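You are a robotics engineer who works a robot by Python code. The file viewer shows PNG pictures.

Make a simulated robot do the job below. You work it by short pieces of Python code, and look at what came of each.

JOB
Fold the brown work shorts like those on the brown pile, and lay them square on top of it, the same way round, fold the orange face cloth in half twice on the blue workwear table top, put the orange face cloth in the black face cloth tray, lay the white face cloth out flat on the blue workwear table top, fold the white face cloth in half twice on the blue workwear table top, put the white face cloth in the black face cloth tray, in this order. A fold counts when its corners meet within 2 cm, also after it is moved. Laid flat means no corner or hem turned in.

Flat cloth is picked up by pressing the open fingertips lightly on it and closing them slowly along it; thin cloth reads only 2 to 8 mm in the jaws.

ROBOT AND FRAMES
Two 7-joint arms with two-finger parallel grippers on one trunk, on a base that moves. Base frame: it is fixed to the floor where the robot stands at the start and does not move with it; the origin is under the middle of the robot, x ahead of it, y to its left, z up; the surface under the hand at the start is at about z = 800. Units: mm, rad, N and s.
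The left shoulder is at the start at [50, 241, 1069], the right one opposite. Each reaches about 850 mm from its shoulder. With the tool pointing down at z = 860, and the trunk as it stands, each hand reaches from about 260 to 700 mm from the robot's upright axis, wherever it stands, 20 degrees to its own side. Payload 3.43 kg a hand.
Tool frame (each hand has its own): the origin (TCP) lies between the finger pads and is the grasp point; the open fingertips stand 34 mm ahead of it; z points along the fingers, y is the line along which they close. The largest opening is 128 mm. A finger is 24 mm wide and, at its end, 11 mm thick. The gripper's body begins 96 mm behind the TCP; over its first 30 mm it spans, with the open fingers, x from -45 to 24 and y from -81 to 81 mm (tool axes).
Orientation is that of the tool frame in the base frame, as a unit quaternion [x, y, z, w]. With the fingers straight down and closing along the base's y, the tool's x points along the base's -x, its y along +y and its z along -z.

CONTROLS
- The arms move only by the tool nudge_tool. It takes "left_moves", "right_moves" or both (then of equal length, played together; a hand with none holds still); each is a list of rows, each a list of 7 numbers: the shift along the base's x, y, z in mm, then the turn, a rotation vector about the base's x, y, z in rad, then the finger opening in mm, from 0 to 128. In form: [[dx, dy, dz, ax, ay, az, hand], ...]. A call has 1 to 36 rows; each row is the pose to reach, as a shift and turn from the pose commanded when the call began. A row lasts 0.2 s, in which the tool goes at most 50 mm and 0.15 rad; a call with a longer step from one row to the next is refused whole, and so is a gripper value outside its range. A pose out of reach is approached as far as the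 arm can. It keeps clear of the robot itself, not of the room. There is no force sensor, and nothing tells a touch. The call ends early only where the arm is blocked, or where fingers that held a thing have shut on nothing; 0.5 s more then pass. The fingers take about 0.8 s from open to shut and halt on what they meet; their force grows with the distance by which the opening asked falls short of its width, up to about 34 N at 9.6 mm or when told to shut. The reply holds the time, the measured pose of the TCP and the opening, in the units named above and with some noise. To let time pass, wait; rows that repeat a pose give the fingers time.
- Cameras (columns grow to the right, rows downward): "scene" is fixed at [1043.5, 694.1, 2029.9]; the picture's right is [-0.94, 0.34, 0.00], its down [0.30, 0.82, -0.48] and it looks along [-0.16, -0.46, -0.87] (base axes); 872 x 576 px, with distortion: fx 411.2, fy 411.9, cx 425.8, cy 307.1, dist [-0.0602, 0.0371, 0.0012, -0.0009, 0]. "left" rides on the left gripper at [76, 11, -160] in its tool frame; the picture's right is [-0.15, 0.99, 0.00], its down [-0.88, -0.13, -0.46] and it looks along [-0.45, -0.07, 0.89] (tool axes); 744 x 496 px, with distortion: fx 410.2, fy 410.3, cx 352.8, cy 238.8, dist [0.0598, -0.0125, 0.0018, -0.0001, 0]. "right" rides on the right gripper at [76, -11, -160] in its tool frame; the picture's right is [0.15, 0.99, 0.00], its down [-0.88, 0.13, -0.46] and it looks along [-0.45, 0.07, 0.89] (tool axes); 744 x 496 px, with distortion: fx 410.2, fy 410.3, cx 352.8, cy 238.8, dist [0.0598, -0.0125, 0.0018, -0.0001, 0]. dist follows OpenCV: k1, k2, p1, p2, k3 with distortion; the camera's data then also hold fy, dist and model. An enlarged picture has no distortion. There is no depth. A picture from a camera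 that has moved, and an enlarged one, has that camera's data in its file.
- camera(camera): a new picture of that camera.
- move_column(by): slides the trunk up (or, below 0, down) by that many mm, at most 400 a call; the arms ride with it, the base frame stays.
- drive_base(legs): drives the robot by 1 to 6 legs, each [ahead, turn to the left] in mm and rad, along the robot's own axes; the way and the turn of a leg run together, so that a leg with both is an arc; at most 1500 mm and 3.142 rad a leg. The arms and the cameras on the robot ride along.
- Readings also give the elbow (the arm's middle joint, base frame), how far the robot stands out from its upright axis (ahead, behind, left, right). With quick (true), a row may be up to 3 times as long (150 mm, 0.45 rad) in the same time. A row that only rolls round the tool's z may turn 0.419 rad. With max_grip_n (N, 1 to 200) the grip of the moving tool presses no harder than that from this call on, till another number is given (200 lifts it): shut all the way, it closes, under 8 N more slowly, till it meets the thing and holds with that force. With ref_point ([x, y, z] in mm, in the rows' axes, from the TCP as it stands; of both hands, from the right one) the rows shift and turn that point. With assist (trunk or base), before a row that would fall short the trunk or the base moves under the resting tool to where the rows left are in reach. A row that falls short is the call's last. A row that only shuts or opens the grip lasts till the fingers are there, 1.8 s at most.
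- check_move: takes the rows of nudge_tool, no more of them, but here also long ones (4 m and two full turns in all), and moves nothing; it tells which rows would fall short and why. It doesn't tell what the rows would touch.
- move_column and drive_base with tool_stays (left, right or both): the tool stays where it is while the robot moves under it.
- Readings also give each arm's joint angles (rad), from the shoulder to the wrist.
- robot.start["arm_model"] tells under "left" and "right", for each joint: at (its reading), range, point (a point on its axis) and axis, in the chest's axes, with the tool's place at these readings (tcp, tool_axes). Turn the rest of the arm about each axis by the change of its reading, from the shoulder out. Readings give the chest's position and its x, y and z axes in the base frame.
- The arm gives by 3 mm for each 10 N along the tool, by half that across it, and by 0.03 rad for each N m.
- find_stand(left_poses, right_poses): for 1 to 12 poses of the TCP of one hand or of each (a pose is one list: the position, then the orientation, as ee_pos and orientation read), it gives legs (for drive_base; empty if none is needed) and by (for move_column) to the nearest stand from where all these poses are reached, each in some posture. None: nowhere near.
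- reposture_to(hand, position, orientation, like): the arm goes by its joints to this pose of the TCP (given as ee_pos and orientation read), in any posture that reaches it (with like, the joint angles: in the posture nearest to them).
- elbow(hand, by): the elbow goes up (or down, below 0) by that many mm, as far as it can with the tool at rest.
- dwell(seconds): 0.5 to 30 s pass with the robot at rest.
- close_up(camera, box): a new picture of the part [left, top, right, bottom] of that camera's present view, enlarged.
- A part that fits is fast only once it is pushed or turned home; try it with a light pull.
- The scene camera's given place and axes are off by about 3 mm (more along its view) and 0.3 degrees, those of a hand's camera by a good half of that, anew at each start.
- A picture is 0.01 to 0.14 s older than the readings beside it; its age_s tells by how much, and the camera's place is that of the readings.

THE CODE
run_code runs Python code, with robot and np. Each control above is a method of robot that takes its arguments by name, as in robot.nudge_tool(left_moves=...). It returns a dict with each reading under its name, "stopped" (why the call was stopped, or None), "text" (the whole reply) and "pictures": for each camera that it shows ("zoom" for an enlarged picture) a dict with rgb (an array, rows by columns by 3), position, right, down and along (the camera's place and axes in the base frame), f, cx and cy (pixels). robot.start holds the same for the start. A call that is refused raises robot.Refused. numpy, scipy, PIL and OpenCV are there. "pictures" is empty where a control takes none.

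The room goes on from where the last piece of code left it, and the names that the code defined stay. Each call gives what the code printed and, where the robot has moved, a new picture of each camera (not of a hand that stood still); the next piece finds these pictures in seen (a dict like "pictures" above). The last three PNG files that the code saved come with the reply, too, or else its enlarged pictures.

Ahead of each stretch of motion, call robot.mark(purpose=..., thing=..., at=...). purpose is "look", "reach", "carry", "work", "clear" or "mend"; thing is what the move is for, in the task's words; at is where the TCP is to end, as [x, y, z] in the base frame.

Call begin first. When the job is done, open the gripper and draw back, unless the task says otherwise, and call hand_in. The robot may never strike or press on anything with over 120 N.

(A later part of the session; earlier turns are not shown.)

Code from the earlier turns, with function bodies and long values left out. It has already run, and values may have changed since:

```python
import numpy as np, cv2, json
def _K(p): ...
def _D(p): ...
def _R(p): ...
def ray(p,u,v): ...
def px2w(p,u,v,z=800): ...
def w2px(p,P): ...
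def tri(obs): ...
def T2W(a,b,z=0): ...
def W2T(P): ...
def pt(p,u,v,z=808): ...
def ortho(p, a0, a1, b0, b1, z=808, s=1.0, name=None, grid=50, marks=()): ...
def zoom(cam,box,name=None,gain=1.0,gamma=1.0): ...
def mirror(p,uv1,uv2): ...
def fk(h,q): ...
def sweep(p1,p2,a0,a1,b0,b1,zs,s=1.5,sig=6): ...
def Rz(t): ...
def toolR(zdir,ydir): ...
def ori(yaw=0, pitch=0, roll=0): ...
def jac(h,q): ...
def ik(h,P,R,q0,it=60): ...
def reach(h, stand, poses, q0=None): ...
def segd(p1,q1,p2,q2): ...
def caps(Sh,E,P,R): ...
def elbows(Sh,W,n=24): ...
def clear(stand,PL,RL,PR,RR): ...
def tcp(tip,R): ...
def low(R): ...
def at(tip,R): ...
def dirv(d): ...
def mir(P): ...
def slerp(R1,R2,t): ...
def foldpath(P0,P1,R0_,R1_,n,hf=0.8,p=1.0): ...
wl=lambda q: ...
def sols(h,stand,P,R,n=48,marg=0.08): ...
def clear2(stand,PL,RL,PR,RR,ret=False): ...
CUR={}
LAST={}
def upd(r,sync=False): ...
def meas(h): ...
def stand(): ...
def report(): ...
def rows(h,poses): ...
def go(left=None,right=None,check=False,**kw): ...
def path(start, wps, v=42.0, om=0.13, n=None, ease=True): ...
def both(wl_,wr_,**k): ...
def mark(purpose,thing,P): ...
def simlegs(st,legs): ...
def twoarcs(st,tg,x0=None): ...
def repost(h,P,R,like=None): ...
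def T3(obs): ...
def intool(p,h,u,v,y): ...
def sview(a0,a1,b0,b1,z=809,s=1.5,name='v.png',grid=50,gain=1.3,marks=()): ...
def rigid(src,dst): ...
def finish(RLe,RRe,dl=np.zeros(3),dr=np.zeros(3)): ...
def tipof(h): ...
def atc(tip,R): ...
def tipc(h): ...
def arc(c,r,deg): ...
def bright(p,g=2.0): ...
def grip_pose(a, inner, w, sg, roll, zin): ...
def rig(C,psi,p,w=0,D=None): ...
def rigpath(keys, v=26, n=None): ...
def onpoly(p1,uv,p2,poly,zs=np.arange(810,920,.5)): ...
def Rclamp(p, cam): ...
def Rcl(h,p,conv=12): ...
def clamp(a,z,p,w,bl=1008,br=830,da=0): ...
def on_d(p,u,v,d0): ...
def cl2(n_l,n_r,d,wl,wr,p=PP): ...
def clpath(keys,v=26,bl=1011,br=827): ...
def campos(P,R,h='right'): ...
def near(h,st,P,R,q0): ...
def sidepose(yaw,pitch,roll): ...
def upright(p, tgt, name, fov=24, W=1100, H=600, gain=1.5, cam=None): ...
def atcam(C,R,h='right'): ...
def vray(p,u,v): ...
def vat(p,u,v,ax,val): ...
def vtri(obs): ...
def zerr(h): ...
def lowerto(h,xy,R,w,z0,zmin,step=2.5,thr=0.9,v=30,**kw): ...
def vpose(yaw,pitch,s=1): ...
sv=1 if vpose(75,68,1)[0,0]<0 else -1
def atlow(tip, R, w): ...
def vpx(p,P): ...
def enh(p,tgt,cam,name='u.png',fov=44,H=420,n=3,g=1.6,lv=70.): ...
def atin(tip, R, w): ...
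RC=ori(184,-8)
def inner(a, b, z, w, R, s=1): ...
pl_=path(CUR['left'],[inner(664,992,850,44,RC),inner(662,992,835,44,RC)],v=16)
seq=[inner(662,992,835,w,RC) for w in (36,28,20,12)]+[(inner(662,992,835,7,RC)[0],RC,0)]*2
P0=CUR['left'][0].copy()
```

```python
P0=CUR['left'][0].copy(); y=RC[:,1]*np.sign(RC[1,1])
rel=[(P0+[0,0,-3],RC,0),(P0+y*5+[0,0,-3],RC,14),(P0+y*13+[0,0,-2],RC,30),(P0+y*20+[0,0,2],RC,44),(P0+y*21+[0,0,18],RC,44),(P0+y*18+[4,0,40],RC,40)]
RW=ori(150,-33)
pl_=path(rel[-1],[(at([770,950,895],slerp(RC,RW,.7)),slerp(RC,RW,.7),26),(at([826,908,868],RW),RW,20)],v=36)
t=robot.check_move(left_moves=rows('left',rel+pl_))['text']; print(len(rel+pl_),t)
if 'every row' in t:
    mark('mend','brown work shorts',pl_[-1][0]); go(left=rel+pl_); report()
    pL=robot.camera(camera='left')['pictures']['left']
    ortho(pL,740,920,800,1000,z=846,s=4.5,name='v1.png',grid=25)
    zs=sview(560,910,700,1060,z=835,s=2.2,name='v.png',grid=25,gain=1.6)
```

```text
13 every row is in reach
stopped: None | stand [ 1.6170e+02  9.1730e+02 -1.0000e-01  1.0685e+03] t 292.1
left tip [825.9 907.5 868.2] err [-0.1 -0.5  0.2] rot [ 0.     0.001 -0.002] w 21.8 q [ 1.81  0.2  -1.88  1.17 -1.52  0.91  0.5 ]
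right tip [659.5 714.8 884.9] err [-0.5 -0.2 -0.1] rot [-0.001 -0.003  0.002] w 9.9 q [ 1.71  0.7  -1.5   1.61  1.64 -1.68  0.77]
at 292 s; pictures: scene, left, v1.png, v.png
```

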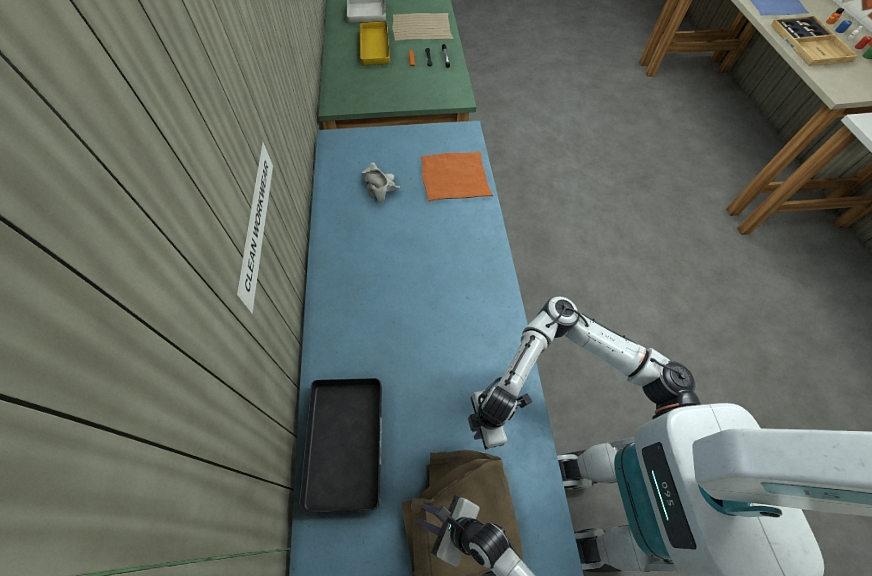

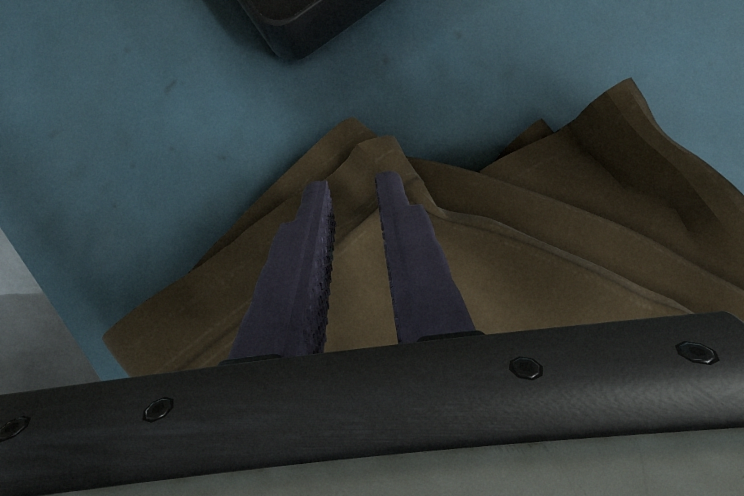

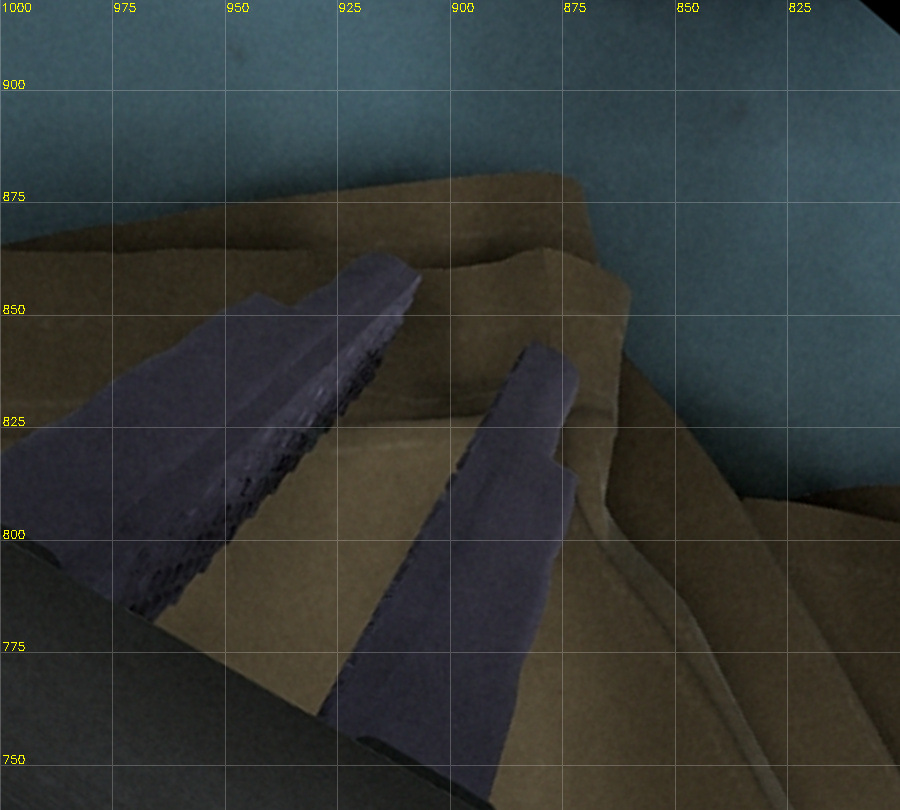

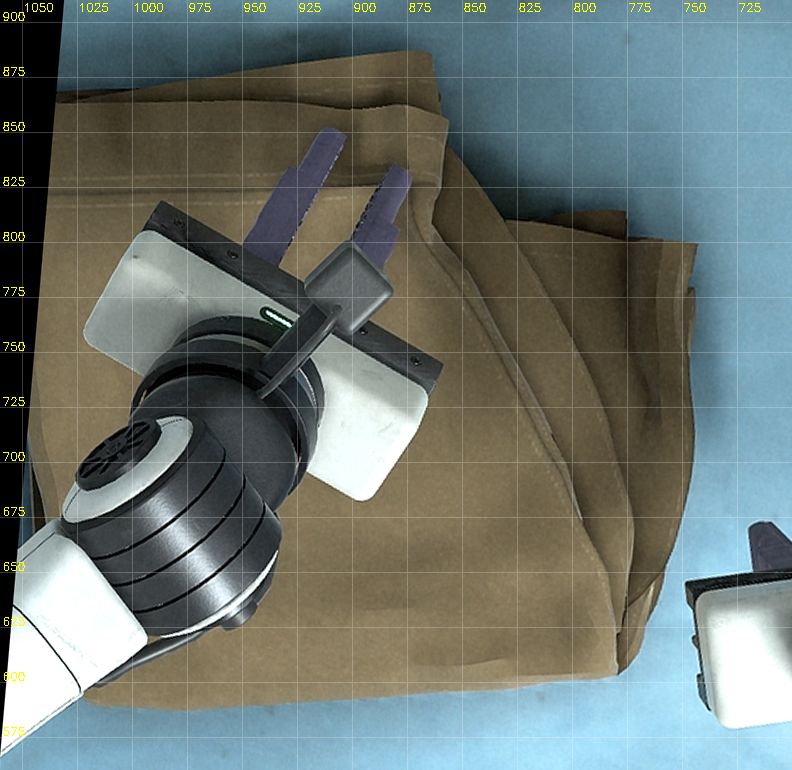

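```python
a1=path(CUR['left'],[(at([829,908,842],RW),RW,20),(at([829,908,830],RW),RW,20)],v=16)
go(left=a1); print(zerr('left'))
a2=path(CUR['left'],[(at([848,894,828],RW),RW,20)],v=6)
go(left=a2); report()
pL=robot.camera(camera='left')['pictures']['left']
zs=sview(560,910,700,1060,z=835,s=2.6,name='v.png',grid=25,gain=1.6)
```

```text
1.6495322696753192
stopped: None | stand [ 1.6170e+02  9.1730e+02 -1.0000e-01  1.0681e+03] t 294.8
left tip [847.5 894.1 828.4] err [-0.5  0.1  0.4] rot [0.002 0.003 0.   ] w 19.7 q [ 1.72  0.1  -1.91  1.   -1.49  0.86  0.42]
right tip [659.3 714.9 885. ] err [-0.7 -0.1  0. ] rot [-0.001 -0.003  0.002] w 9.9 q [ 1.71  0.7  -1.5   1.61  1.64 -1.68  0.77]
at 295 s; pictures: scene, left, v.png
```

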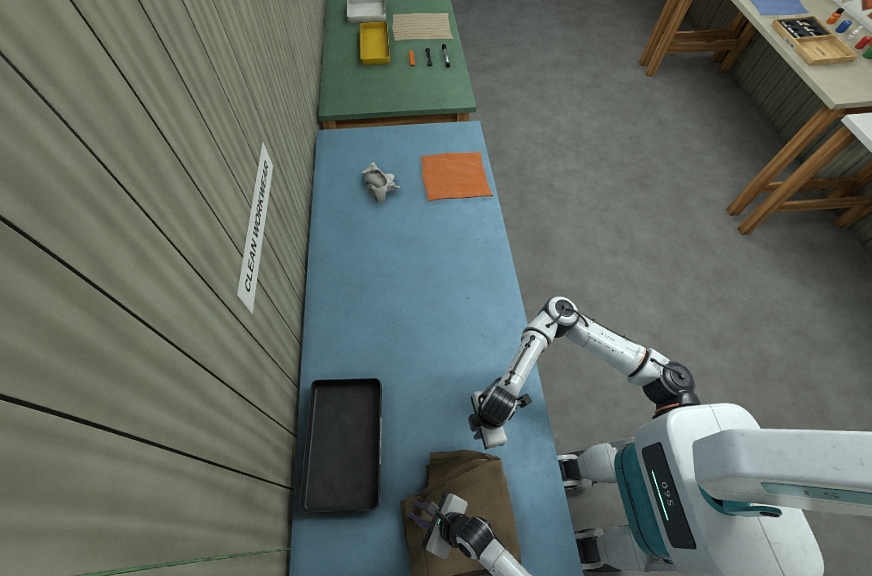

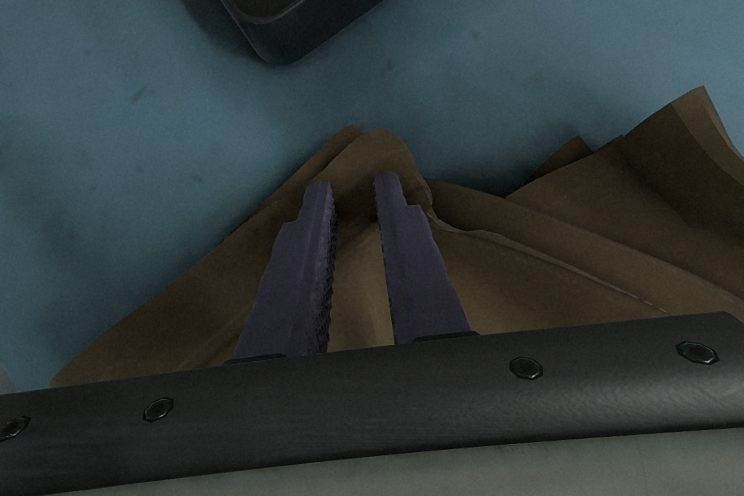

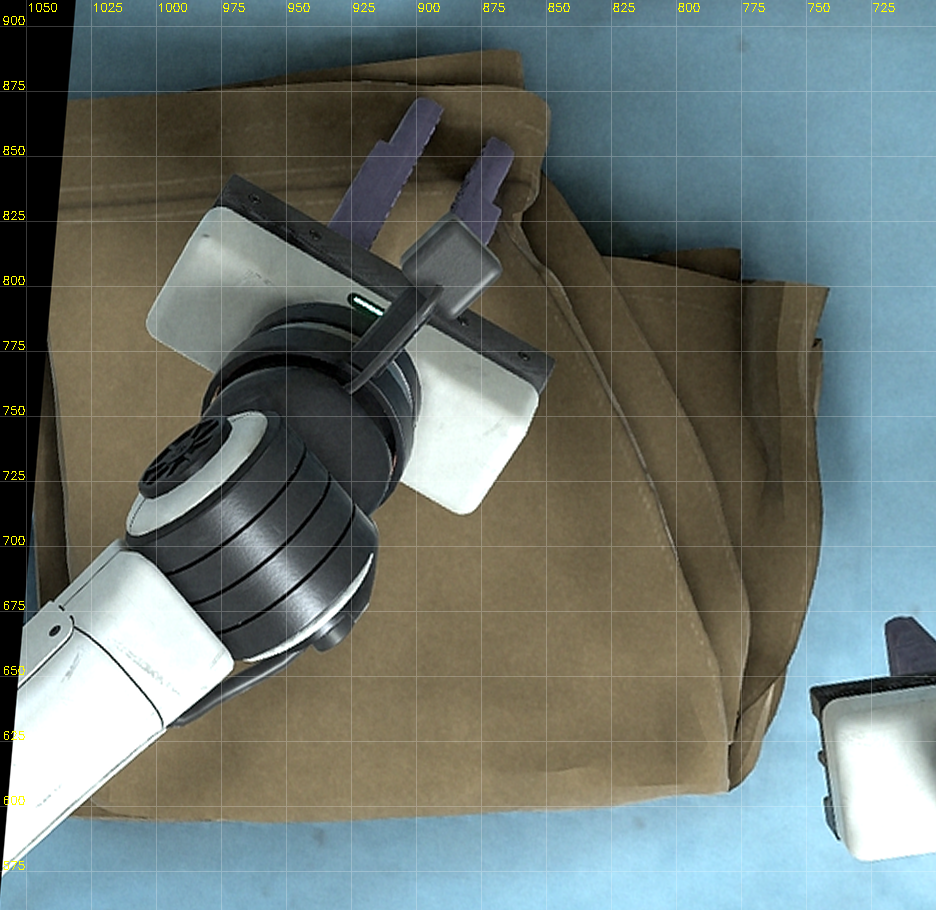

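```python
RS=ori(16,8)
pr_=path(CUR['right'],[(at([728,780,880],RS),RS,0),(at([736,791,850],RS),RS,0),(at([736,791,829],RS),RS,0)],v=22)
PLh=at([848,894,832.5],RW)
print(len(pr_),clear2(stand(),PLh,RW,pr_[-1][0],RS))
pl_=[(CUR['left'][0],RW,20)]*(len(pr_)-2)+[(PLh,RW,20)]*2
r=robot.check_move(left_moves=rows('left',pl_),right_moves=rows('right',pr_)); print(r['text'])
PL,RL_=CUR['left'][:2]
cl=np.array([PL+RL_@[x,y,z] for x in (-45,0,24) for y in np.linspace(-81,81,9) for z in (-96,-126)]+[PL+RL_@[76,11,-160]])
cr=np.array([pr_[-1][0]+RS@[x,y,z] for x in (-45,0,24) for y in np.linspace(-81,81,9) for z in (-96,-126)]+[pr_[-1][0]+RS@[76,-11,-160]])
print(np.linalg.norm(cl[:,None]-cr[None],axis=2).min())
```

```text
8 -22.957641252190946
every row is in reach
3.1128383945646703
at 295 s; pictures: scene
```

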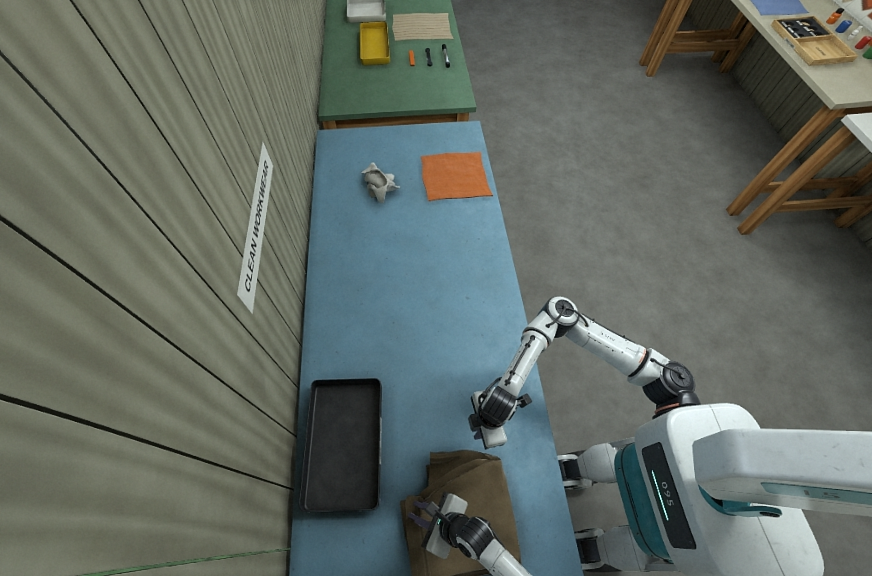

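```python
RS=ori(16,6,36)
def atedge(p,R,w=0):
    # TCP such that the middle of the lowest fingertip's lowest outer edge is at p
    y=R[:,1] if R[2,1]<0 else -R[:,1]
    return np.array(p,float)-34*R[:,2]-y*(w/2+11)-np.array([0,0,-12*abs(R[2,0])])
pr_=path(CUR['right'],[(atedge([725,775,880],RS),RS,0),(atedge([742,798,852],RS),RS,0),(atedge([742,798,829],RS),RS,0)],v=22)
pl_=[(CUR['left'][0],RW,20)]*(len(pr_)-2)+[(PLh,RW,20)]*2
def gap(PL,RL_,PR,RR_):
    f=lambda P,R,s:np.array([P+R@[x,y,z] for x in (-45,0,24) for y in np.linspace(-81,81,9) for z in (-96,-126)]+[P+R@[76,11*s,-160]]+[P+R@[0,0,z] for z in (30,0,-50,-170,-236)])
    return np.linalg.norm(f(PL,RL_,1)[:,None]-f(PR,RR_,-1)[None],axis=2).min()
print([round(gap(PLh,RW,P,R)) for P,R,w in pr_])
t=robot.check_move(left_moves=rows('left',pl_),right_moves=rows('right',pr_))['text']; print(t)
if 'every row' in t and min(gap(PLh,RW,P,R) for P,R,w in pr_)>35:
    mark('mend','brown work shorts',atedge([724,794,829],RS)); go(left=pl_,right=pr_); print(zerr('right'),zerr('left'))
    go(right=path(CUR['right'],[(atedge([725,794,828.5],RS),RS,0)],v=5)); report()
    pL=robot.camera(camera='left')['pictures']['left']
    ortho(pL,740,920,720,1000,z=835,s=3.5,name='v1.png',grid=25)
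    zs=sview(560,910,700,1060,z=835,s=2.6,name='v.png',grid=25,gain=1.6)
```

```text
[85, 85, 87, 89, 91, 86, 66, 57, 52]
every row is in reach
0.0636846891783307 0.14953226967531918
stopped: None | stand [ 1.6170e+02  9.1730e+02 -1.0000e-01  1.0673e+03] t 298.4
left tip [848.3 894.  832.7] err [0.3 0.  0.2] rot [0.001 0.001 0.   ] w 19.7 q [ 1.73  0.1  -1.9   1.   -1.49  0.86  0.42]
right tip [710.7 799.6 835.6] err [-0.1 -0.4  0.7] rot [ 0.002 -0.008  0.001] w 0.4 q [ 1.4   0.63 -1.3   1.19  1.96 -1.4   0.26]
at 298 s; pictures: scene, right, left, v1.png, v.png
```

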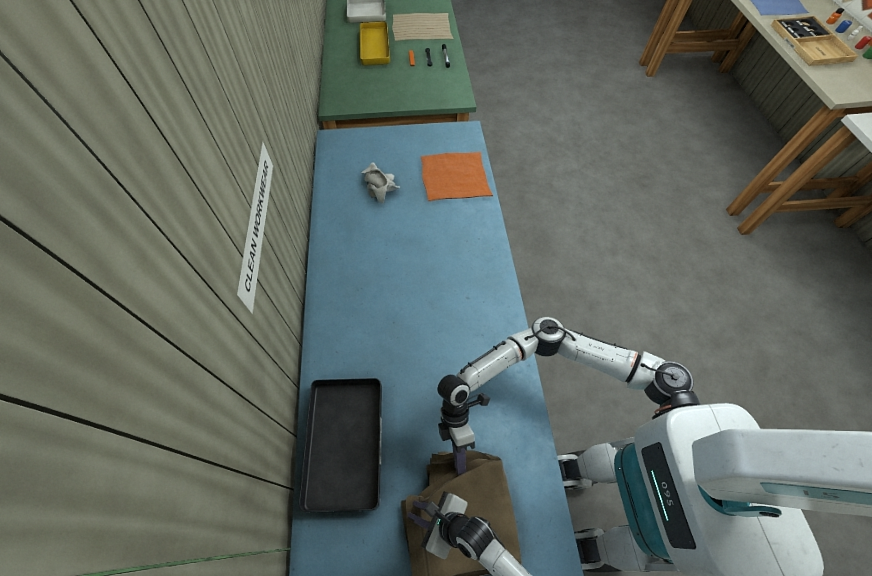

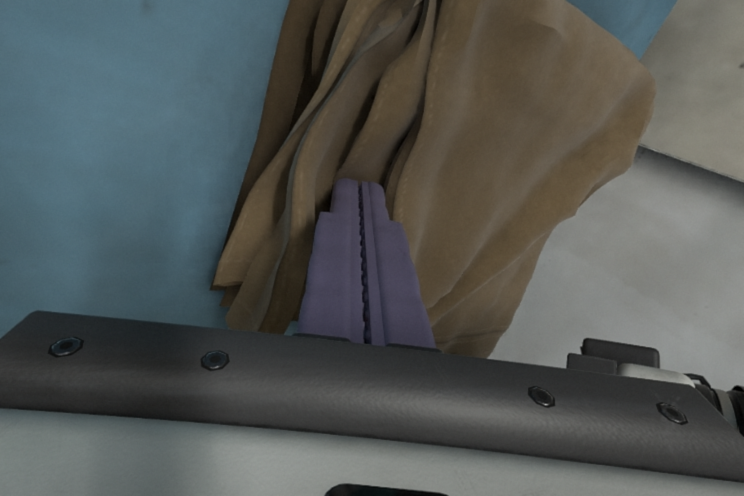

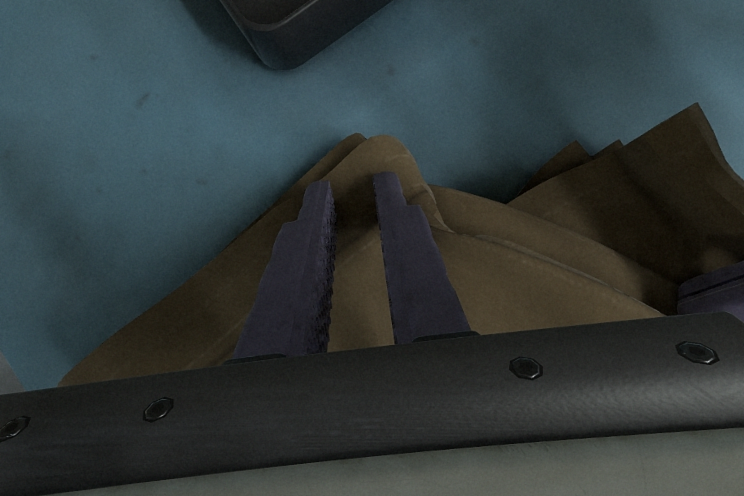

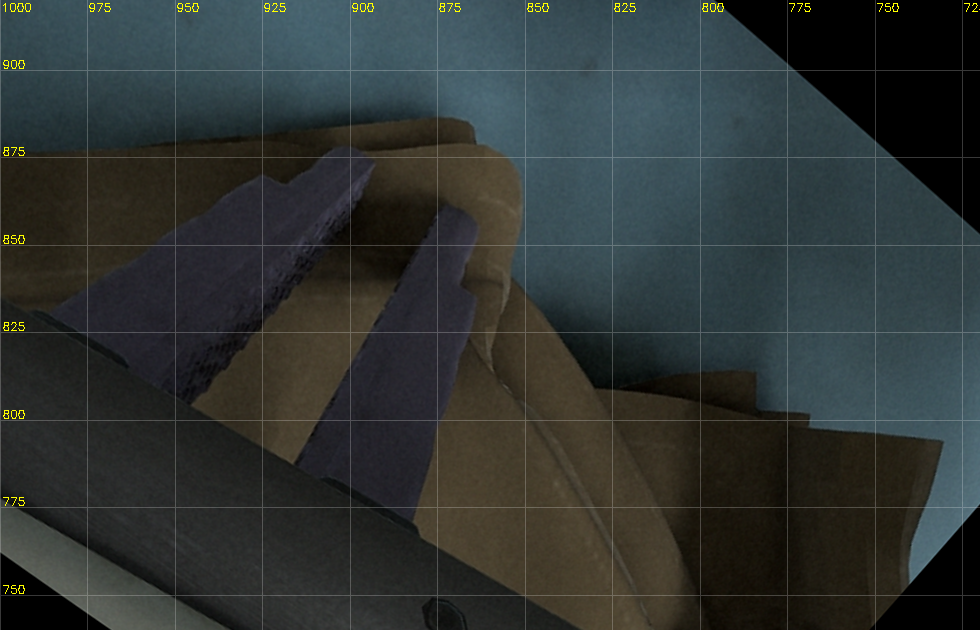

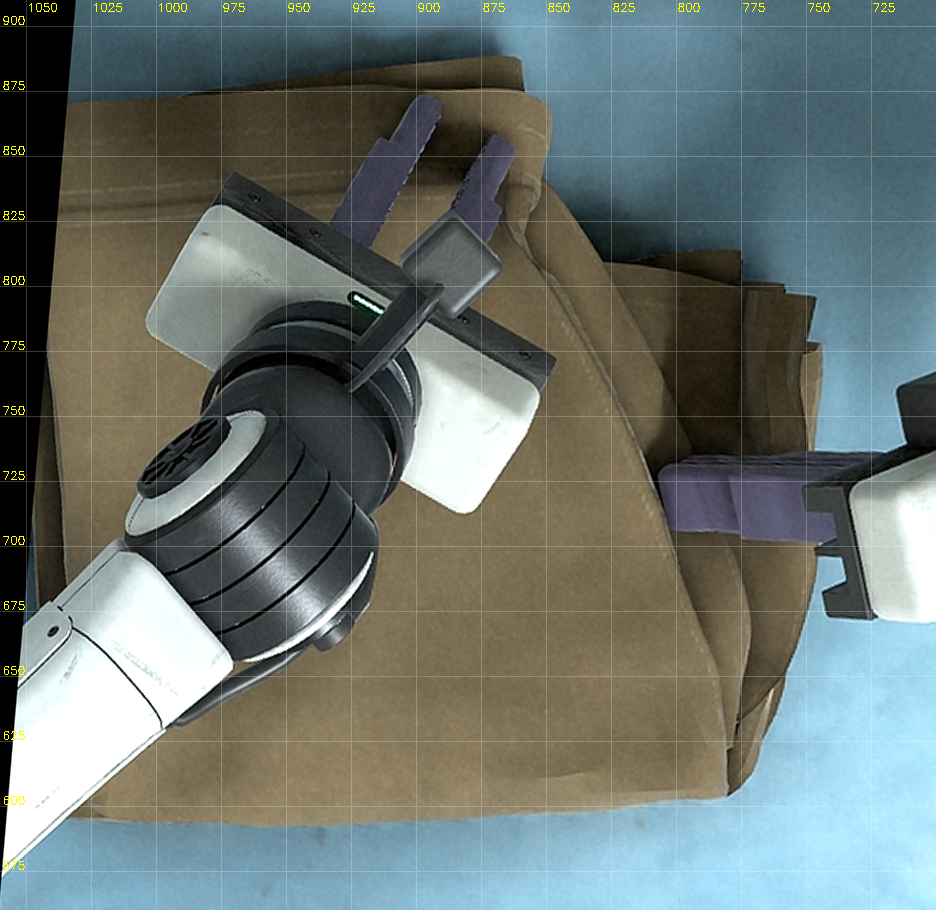

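```python
pr_=path(CUR['right'],[(atedge([728,794,845],RS),RS,0),(atedge([748,801,848],RS),RS,0),(atedge([752,802,824],RS),RS,0)],v=16)
go(right=pr_); print(zerr('right'))
z=824
if zerr('right')<0.9:
    z=821.5; go(right=[(atedge([752,802,z],RS),RS,0)]); print(zerr('right'))
go(right=path(CUR['right'],[(atedge([737,798,z],RS),RS,0)],v=4.5)); report()
pL=robot.camera(camera='left')['pictures']['left']
ortho(pL,740,920,720,1000,z=835,s=3.5,name='v1.png',grid=25)
zs=sview(560,910,700,1060,z=835,s=2.6,name='v.png',grid=25,gain=1.6)
```

```text
1.5636846891783307
stopped: None | stand [ 1.6170e+02  9.1730e+02 -1.0000e-01  1.0676e+03] t 301.1
left tip [848.3 894.  832.7] err [0.3 0.  0.2] rot [0.001 0.001 0.   ] w 19.7 q [ 1.73  0.1  -1.9   1.   -1.49  0.86  0.42]
right tip [722.9 803.7 831.1] err [-0.  -0.2  0.7] rot [ 0.004 -0.007 -0.001] w 0.2 q [ 1.4   0.59 -1.32  1.11  1.96 -1.4   0.22]
at 301 s; pictures: scene, right, v1.png, v.png
```

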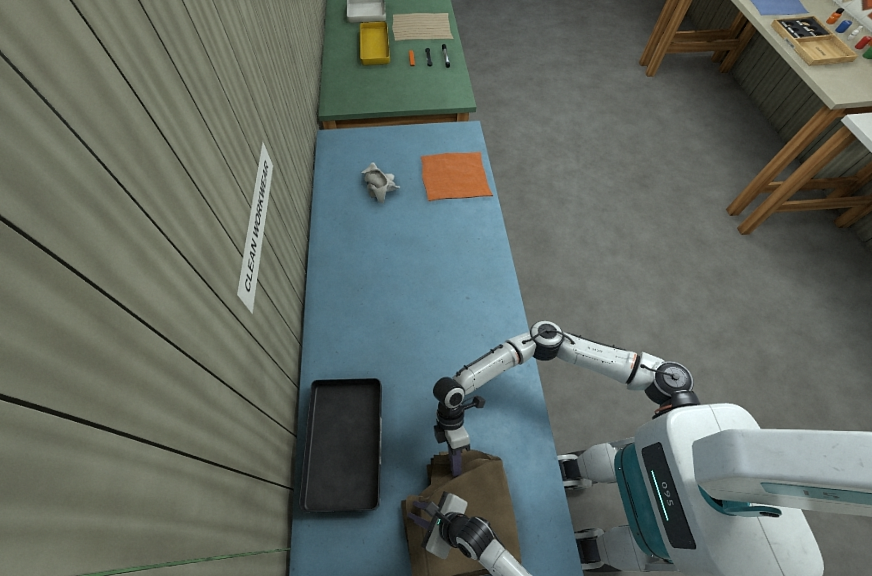

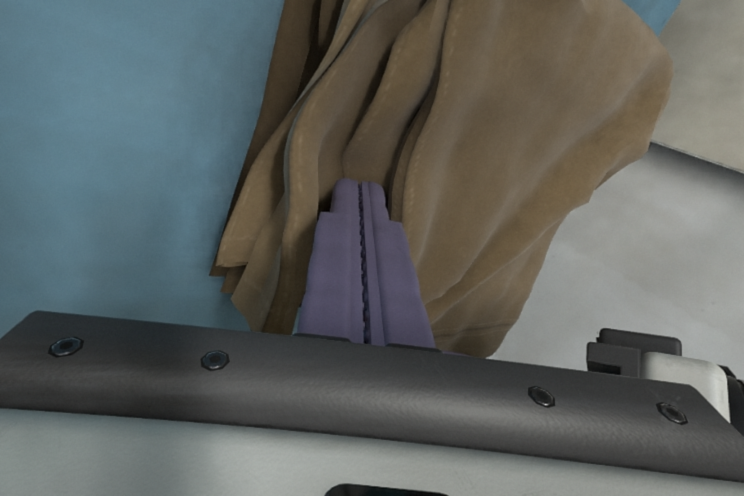

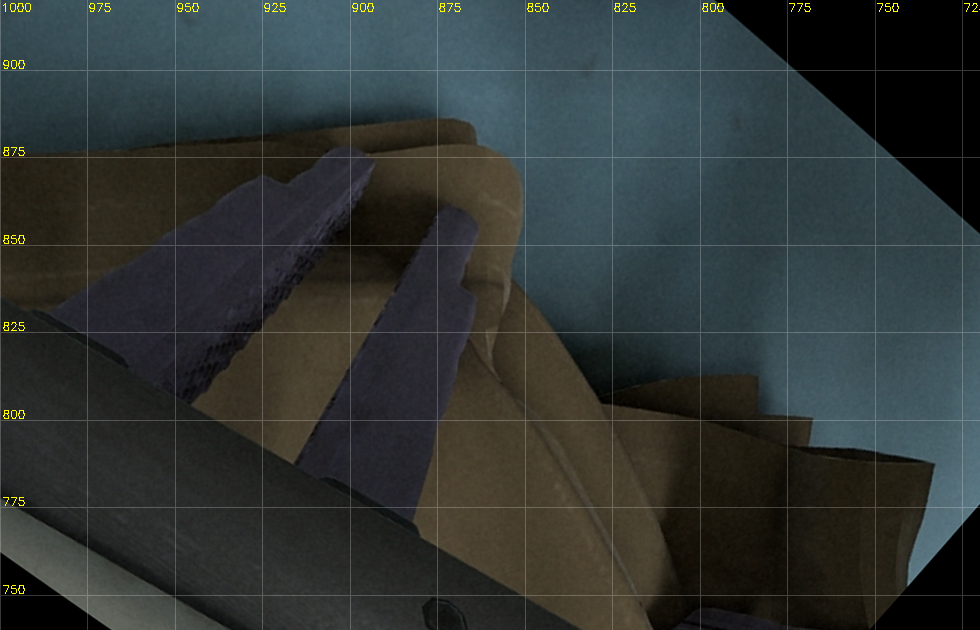

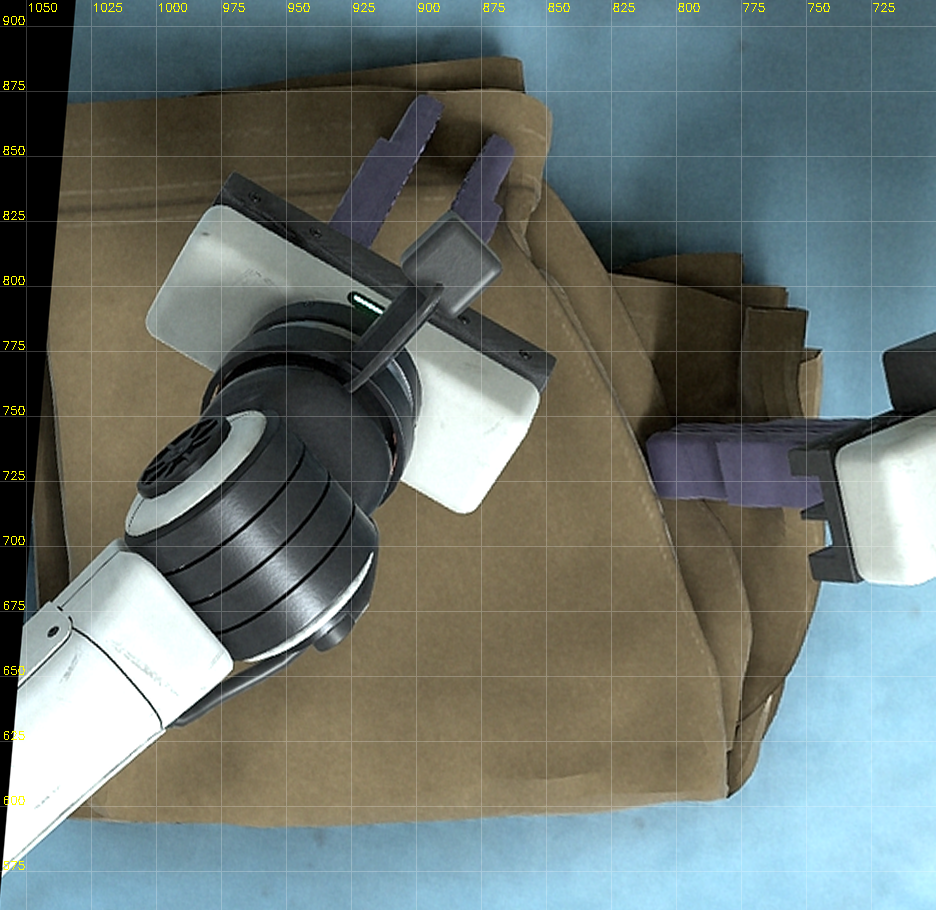

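```python
RV=vpose(72,62,sv)
P0=CUR['right'][0]
pr_=path(CUR['right'],[(P0+[0,-6,22],RS,0),(P0+[8,-40,40],slerp(RS,RV,.4),10),(atin([770,712,838],RV,24),RV,24)],v=26)
pl_=path(CUR['left'],[(at([848,896,860],RW),RW,20),(at([800,960,925],RW),RW,20)],n=len(pr_))
t=robot.check_move(left_moves=rows('left',pl_),right_moves=rows('right',pr_))['text']; print(len(pr_),t)
if 'every row' in t:
    mark('mend','brown work shorts',pr_[-1][0]); go(left=pl_,right=pr_); report()
    pR=robot.camera(camera='right')['pictures']['right']
    u7=upright(pR,[785,765,838],'u.png',fov=36,cam='right',gain=2.2)
    zs=sview(690,910,700,920,z=835,s=4.2,name='v.png',grid=25,gain=1.7)
```

```text
8 every row is in reach
stopped: None | stand [ 1.6170e+02  9.1730e+02 -1.0000e-01  1.0685e+03] t 303.4
left tip [800.  960.2 925. ] err [0.  0.2 0. ] rot [ 0.001 -0.001  0.   ] w 19.7 q [ 1.94  0.39 -1.86  1.38 -1.47  0.98  0.49]
right tip [772.6 719.9 846.7] err [-0.1 -0.4 -0.2] rot [-0.002 -0.004 -0.004] w 24.4 q [ 1.11  0.9  -1.1   1.18  2.29 -1.09  0.26]
at 303 s; pictures: scene, right, left, u.png, v.png
```

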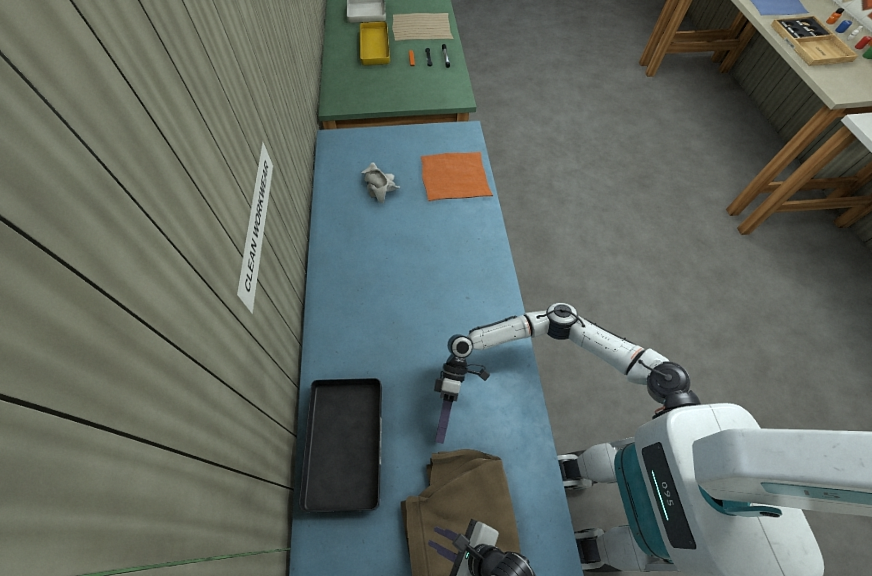

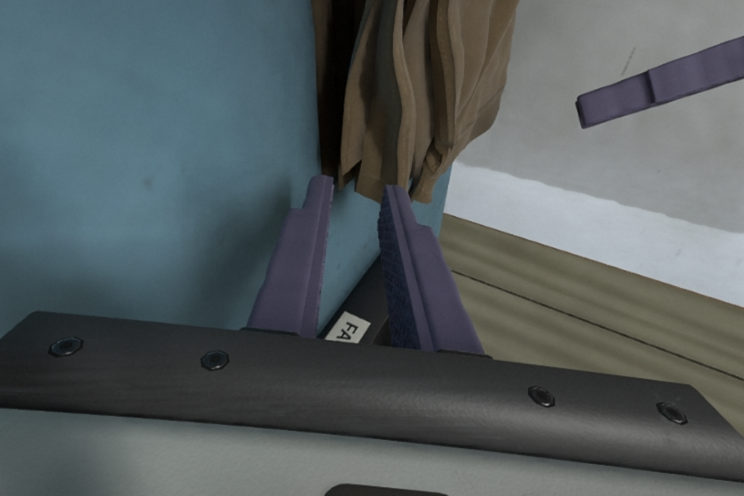

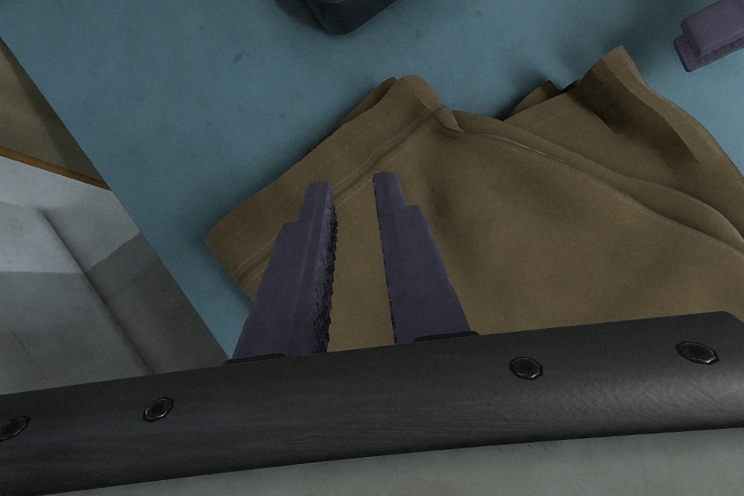

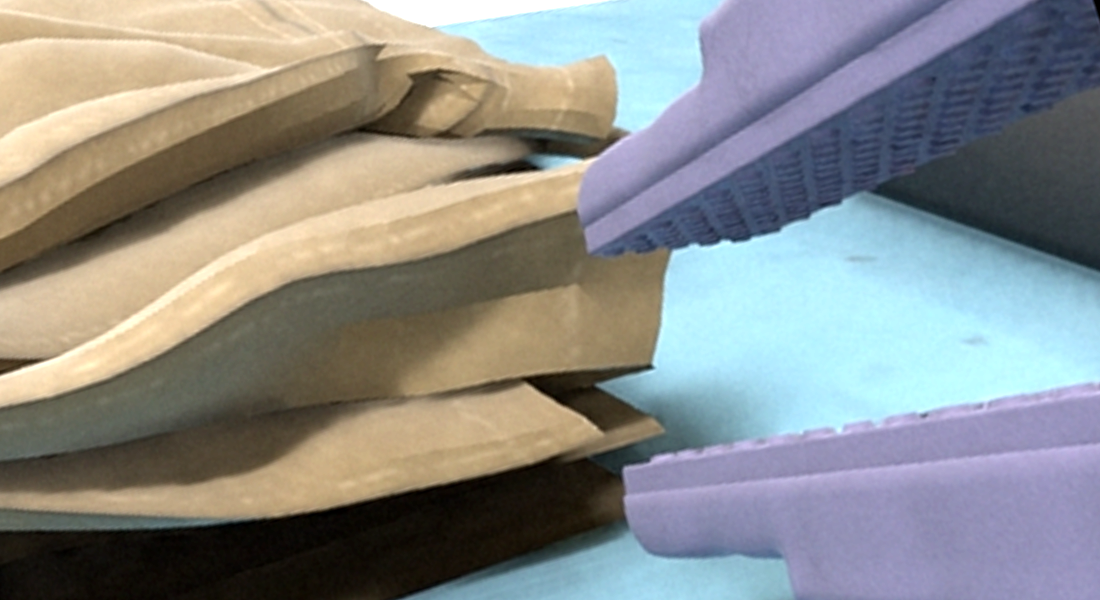

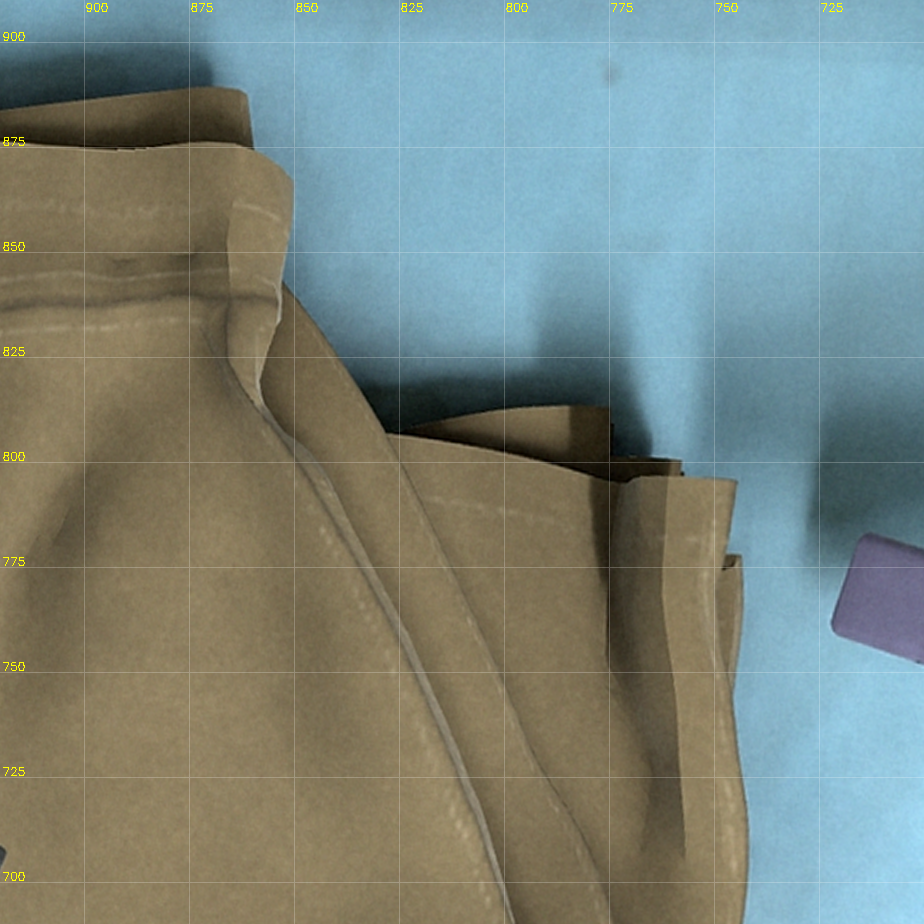

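```python
wp=[([776,732,840],28),([781,750,840],28),([783,759,841],26),([783,760,844],16),([783,761,848],8),([783,761,849],0),([783,761,849],0)]
pr_=[(atin(p,RV,w),RV,w) for p,w in wp]
go(right=pr_,max_grip_n=15); print(LAST['right_width'])
if LAST['right_width']>1:
    go(right=path(CUR['right'],[(atin([760,760,843],RV,0),RV,0)],v=7))
report()
pR=robot.camera(camera='right')['pictures']['right']
u7=upright(pR,[760,765,838],'u.png',fov=44,cam='right',gain=2.2)
zs=sview(600,910,700,920,z=835,s=3,name='v.png',grid=25,gain=1.7)
```

```text
8.8
stopped: None | stand [ 1.6170e+02  9.1730e+02 -1.0000e-01  1.0685e+03] t 306.6
left tip [800.1 959.9 924.8] err [ 0.1 -0.1 -0.2] rot [0.001 0.001 0.   ] w 19.7 q [ 1.94  0.38 -1.86  1.38 -1.47  0.98  0.49]
right tip [760.4 762.4 841. ] err [-0.5 -0.6 -0.3] rot [-0.002 -0.002 -0.003] w 2.5 q [ 1.07  0.89 -1.1   1.33  2.23 -0.97  0.35]
at 307 s; pictures: scene, right, u.png, v.png
```

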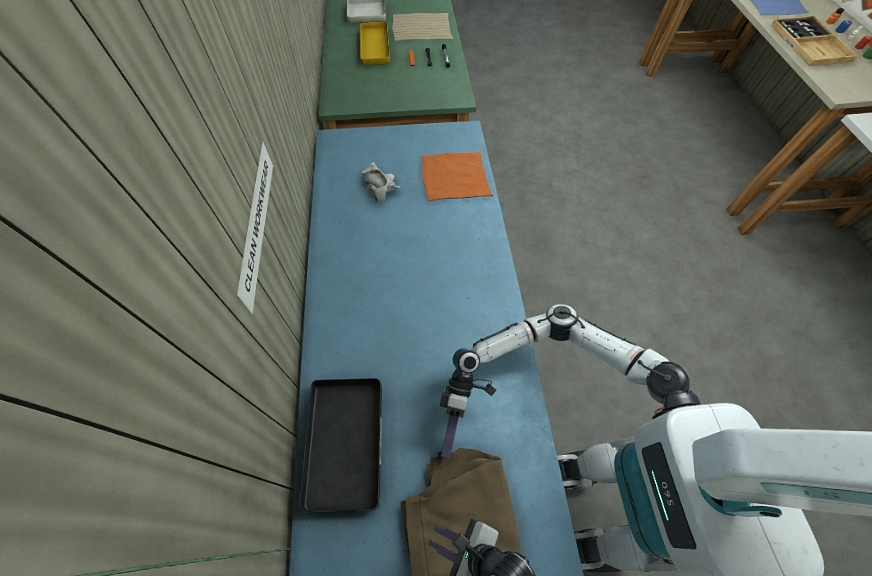

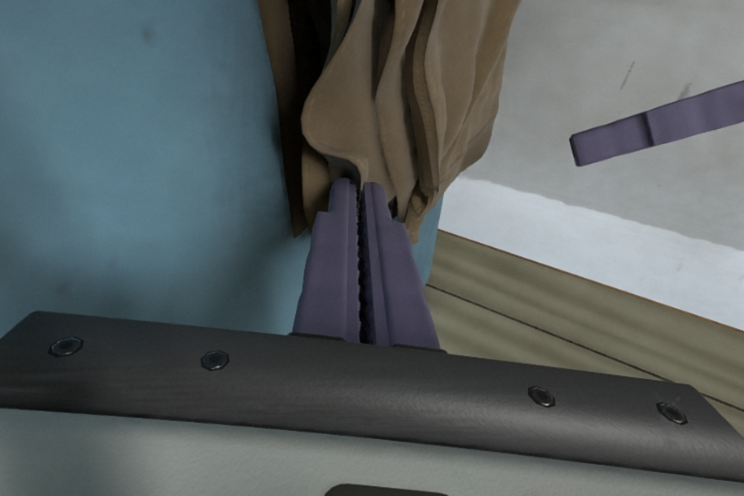

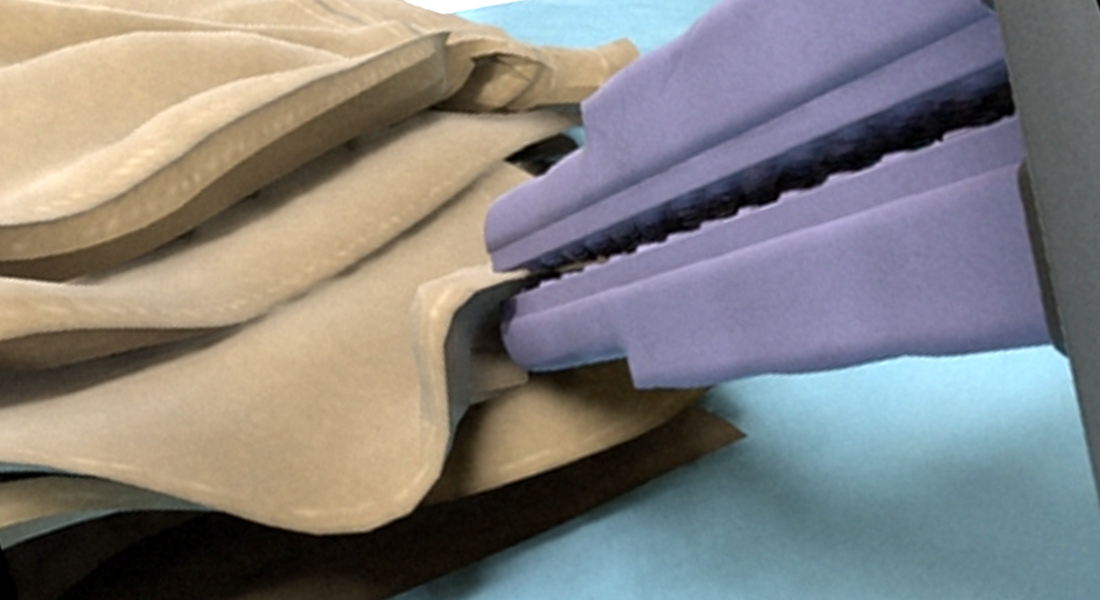

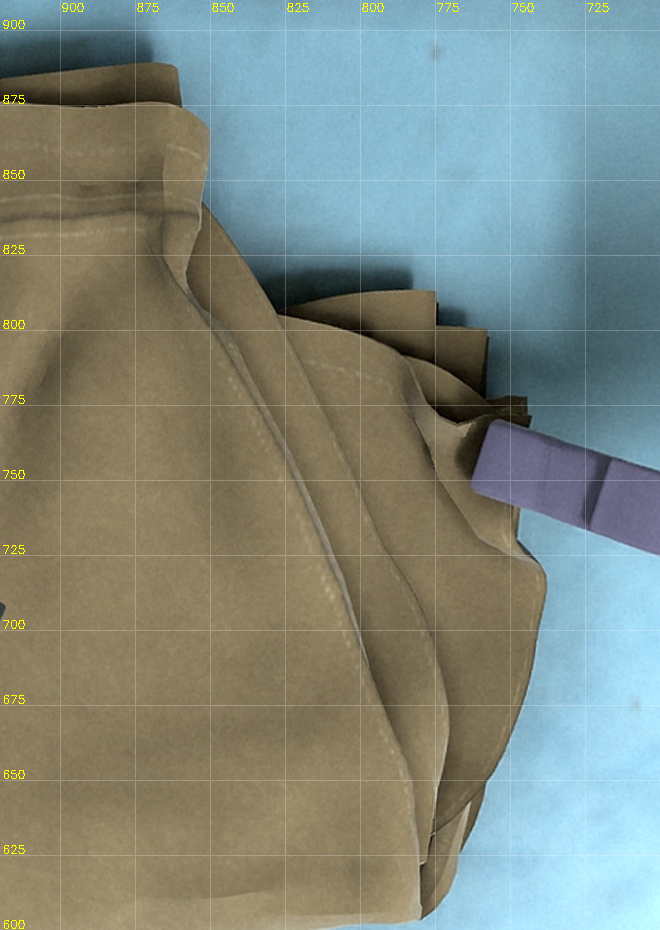

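```python
wp=[([760,755,839],0),([760,750,836],0),([760,750,836],0),([760,750,834],12),([757,738,833],12),([753,724,834],12)]
pr_=[(atin(p,RV,w),RV,w) for p,w in wp]
R6=ori(74,68)@Rz(np.radians(sv*45))
pr_+=path(pr_[-1],[(atc([770,694,856],R6),R6,6)],v=24)
go(right=pr_,max_grip_n=24); report()
pR=robot.camera(camera='right')['pictures']['right']
u9=upright(pR,[765,750,832],'u.png',fov=40,W=1300,H=520,cam='right',gain=2.4)
zs=sview(600,910,700,920,z=835,s=3,name='v.png',grid=25,gain=1.7)
```

```text
stopped: None | stand [ 1.6170e+02  9.1730e+02 -1.0000e-01  1.0674e+03] t 310.2
left tip [800.1 959.8 924.9] err [ 0.1 -0.2 -0.1] rot [0.001 0.001 0.   ] w 19.7 q [ 1.95  0.38 -1.86  1.38 -1.46  0.99  0.49]
right tip [760.9 693.2 848. ] err [-0.  -0.1 -0.1] rot [ 0.003 -0.005  0.002] w 6.1 q [ 1.01  0.86 -0.91  1.04  2.33 -1.26 -0.66]
at 310 s; pictures: scene, right, u.png, v.png
```

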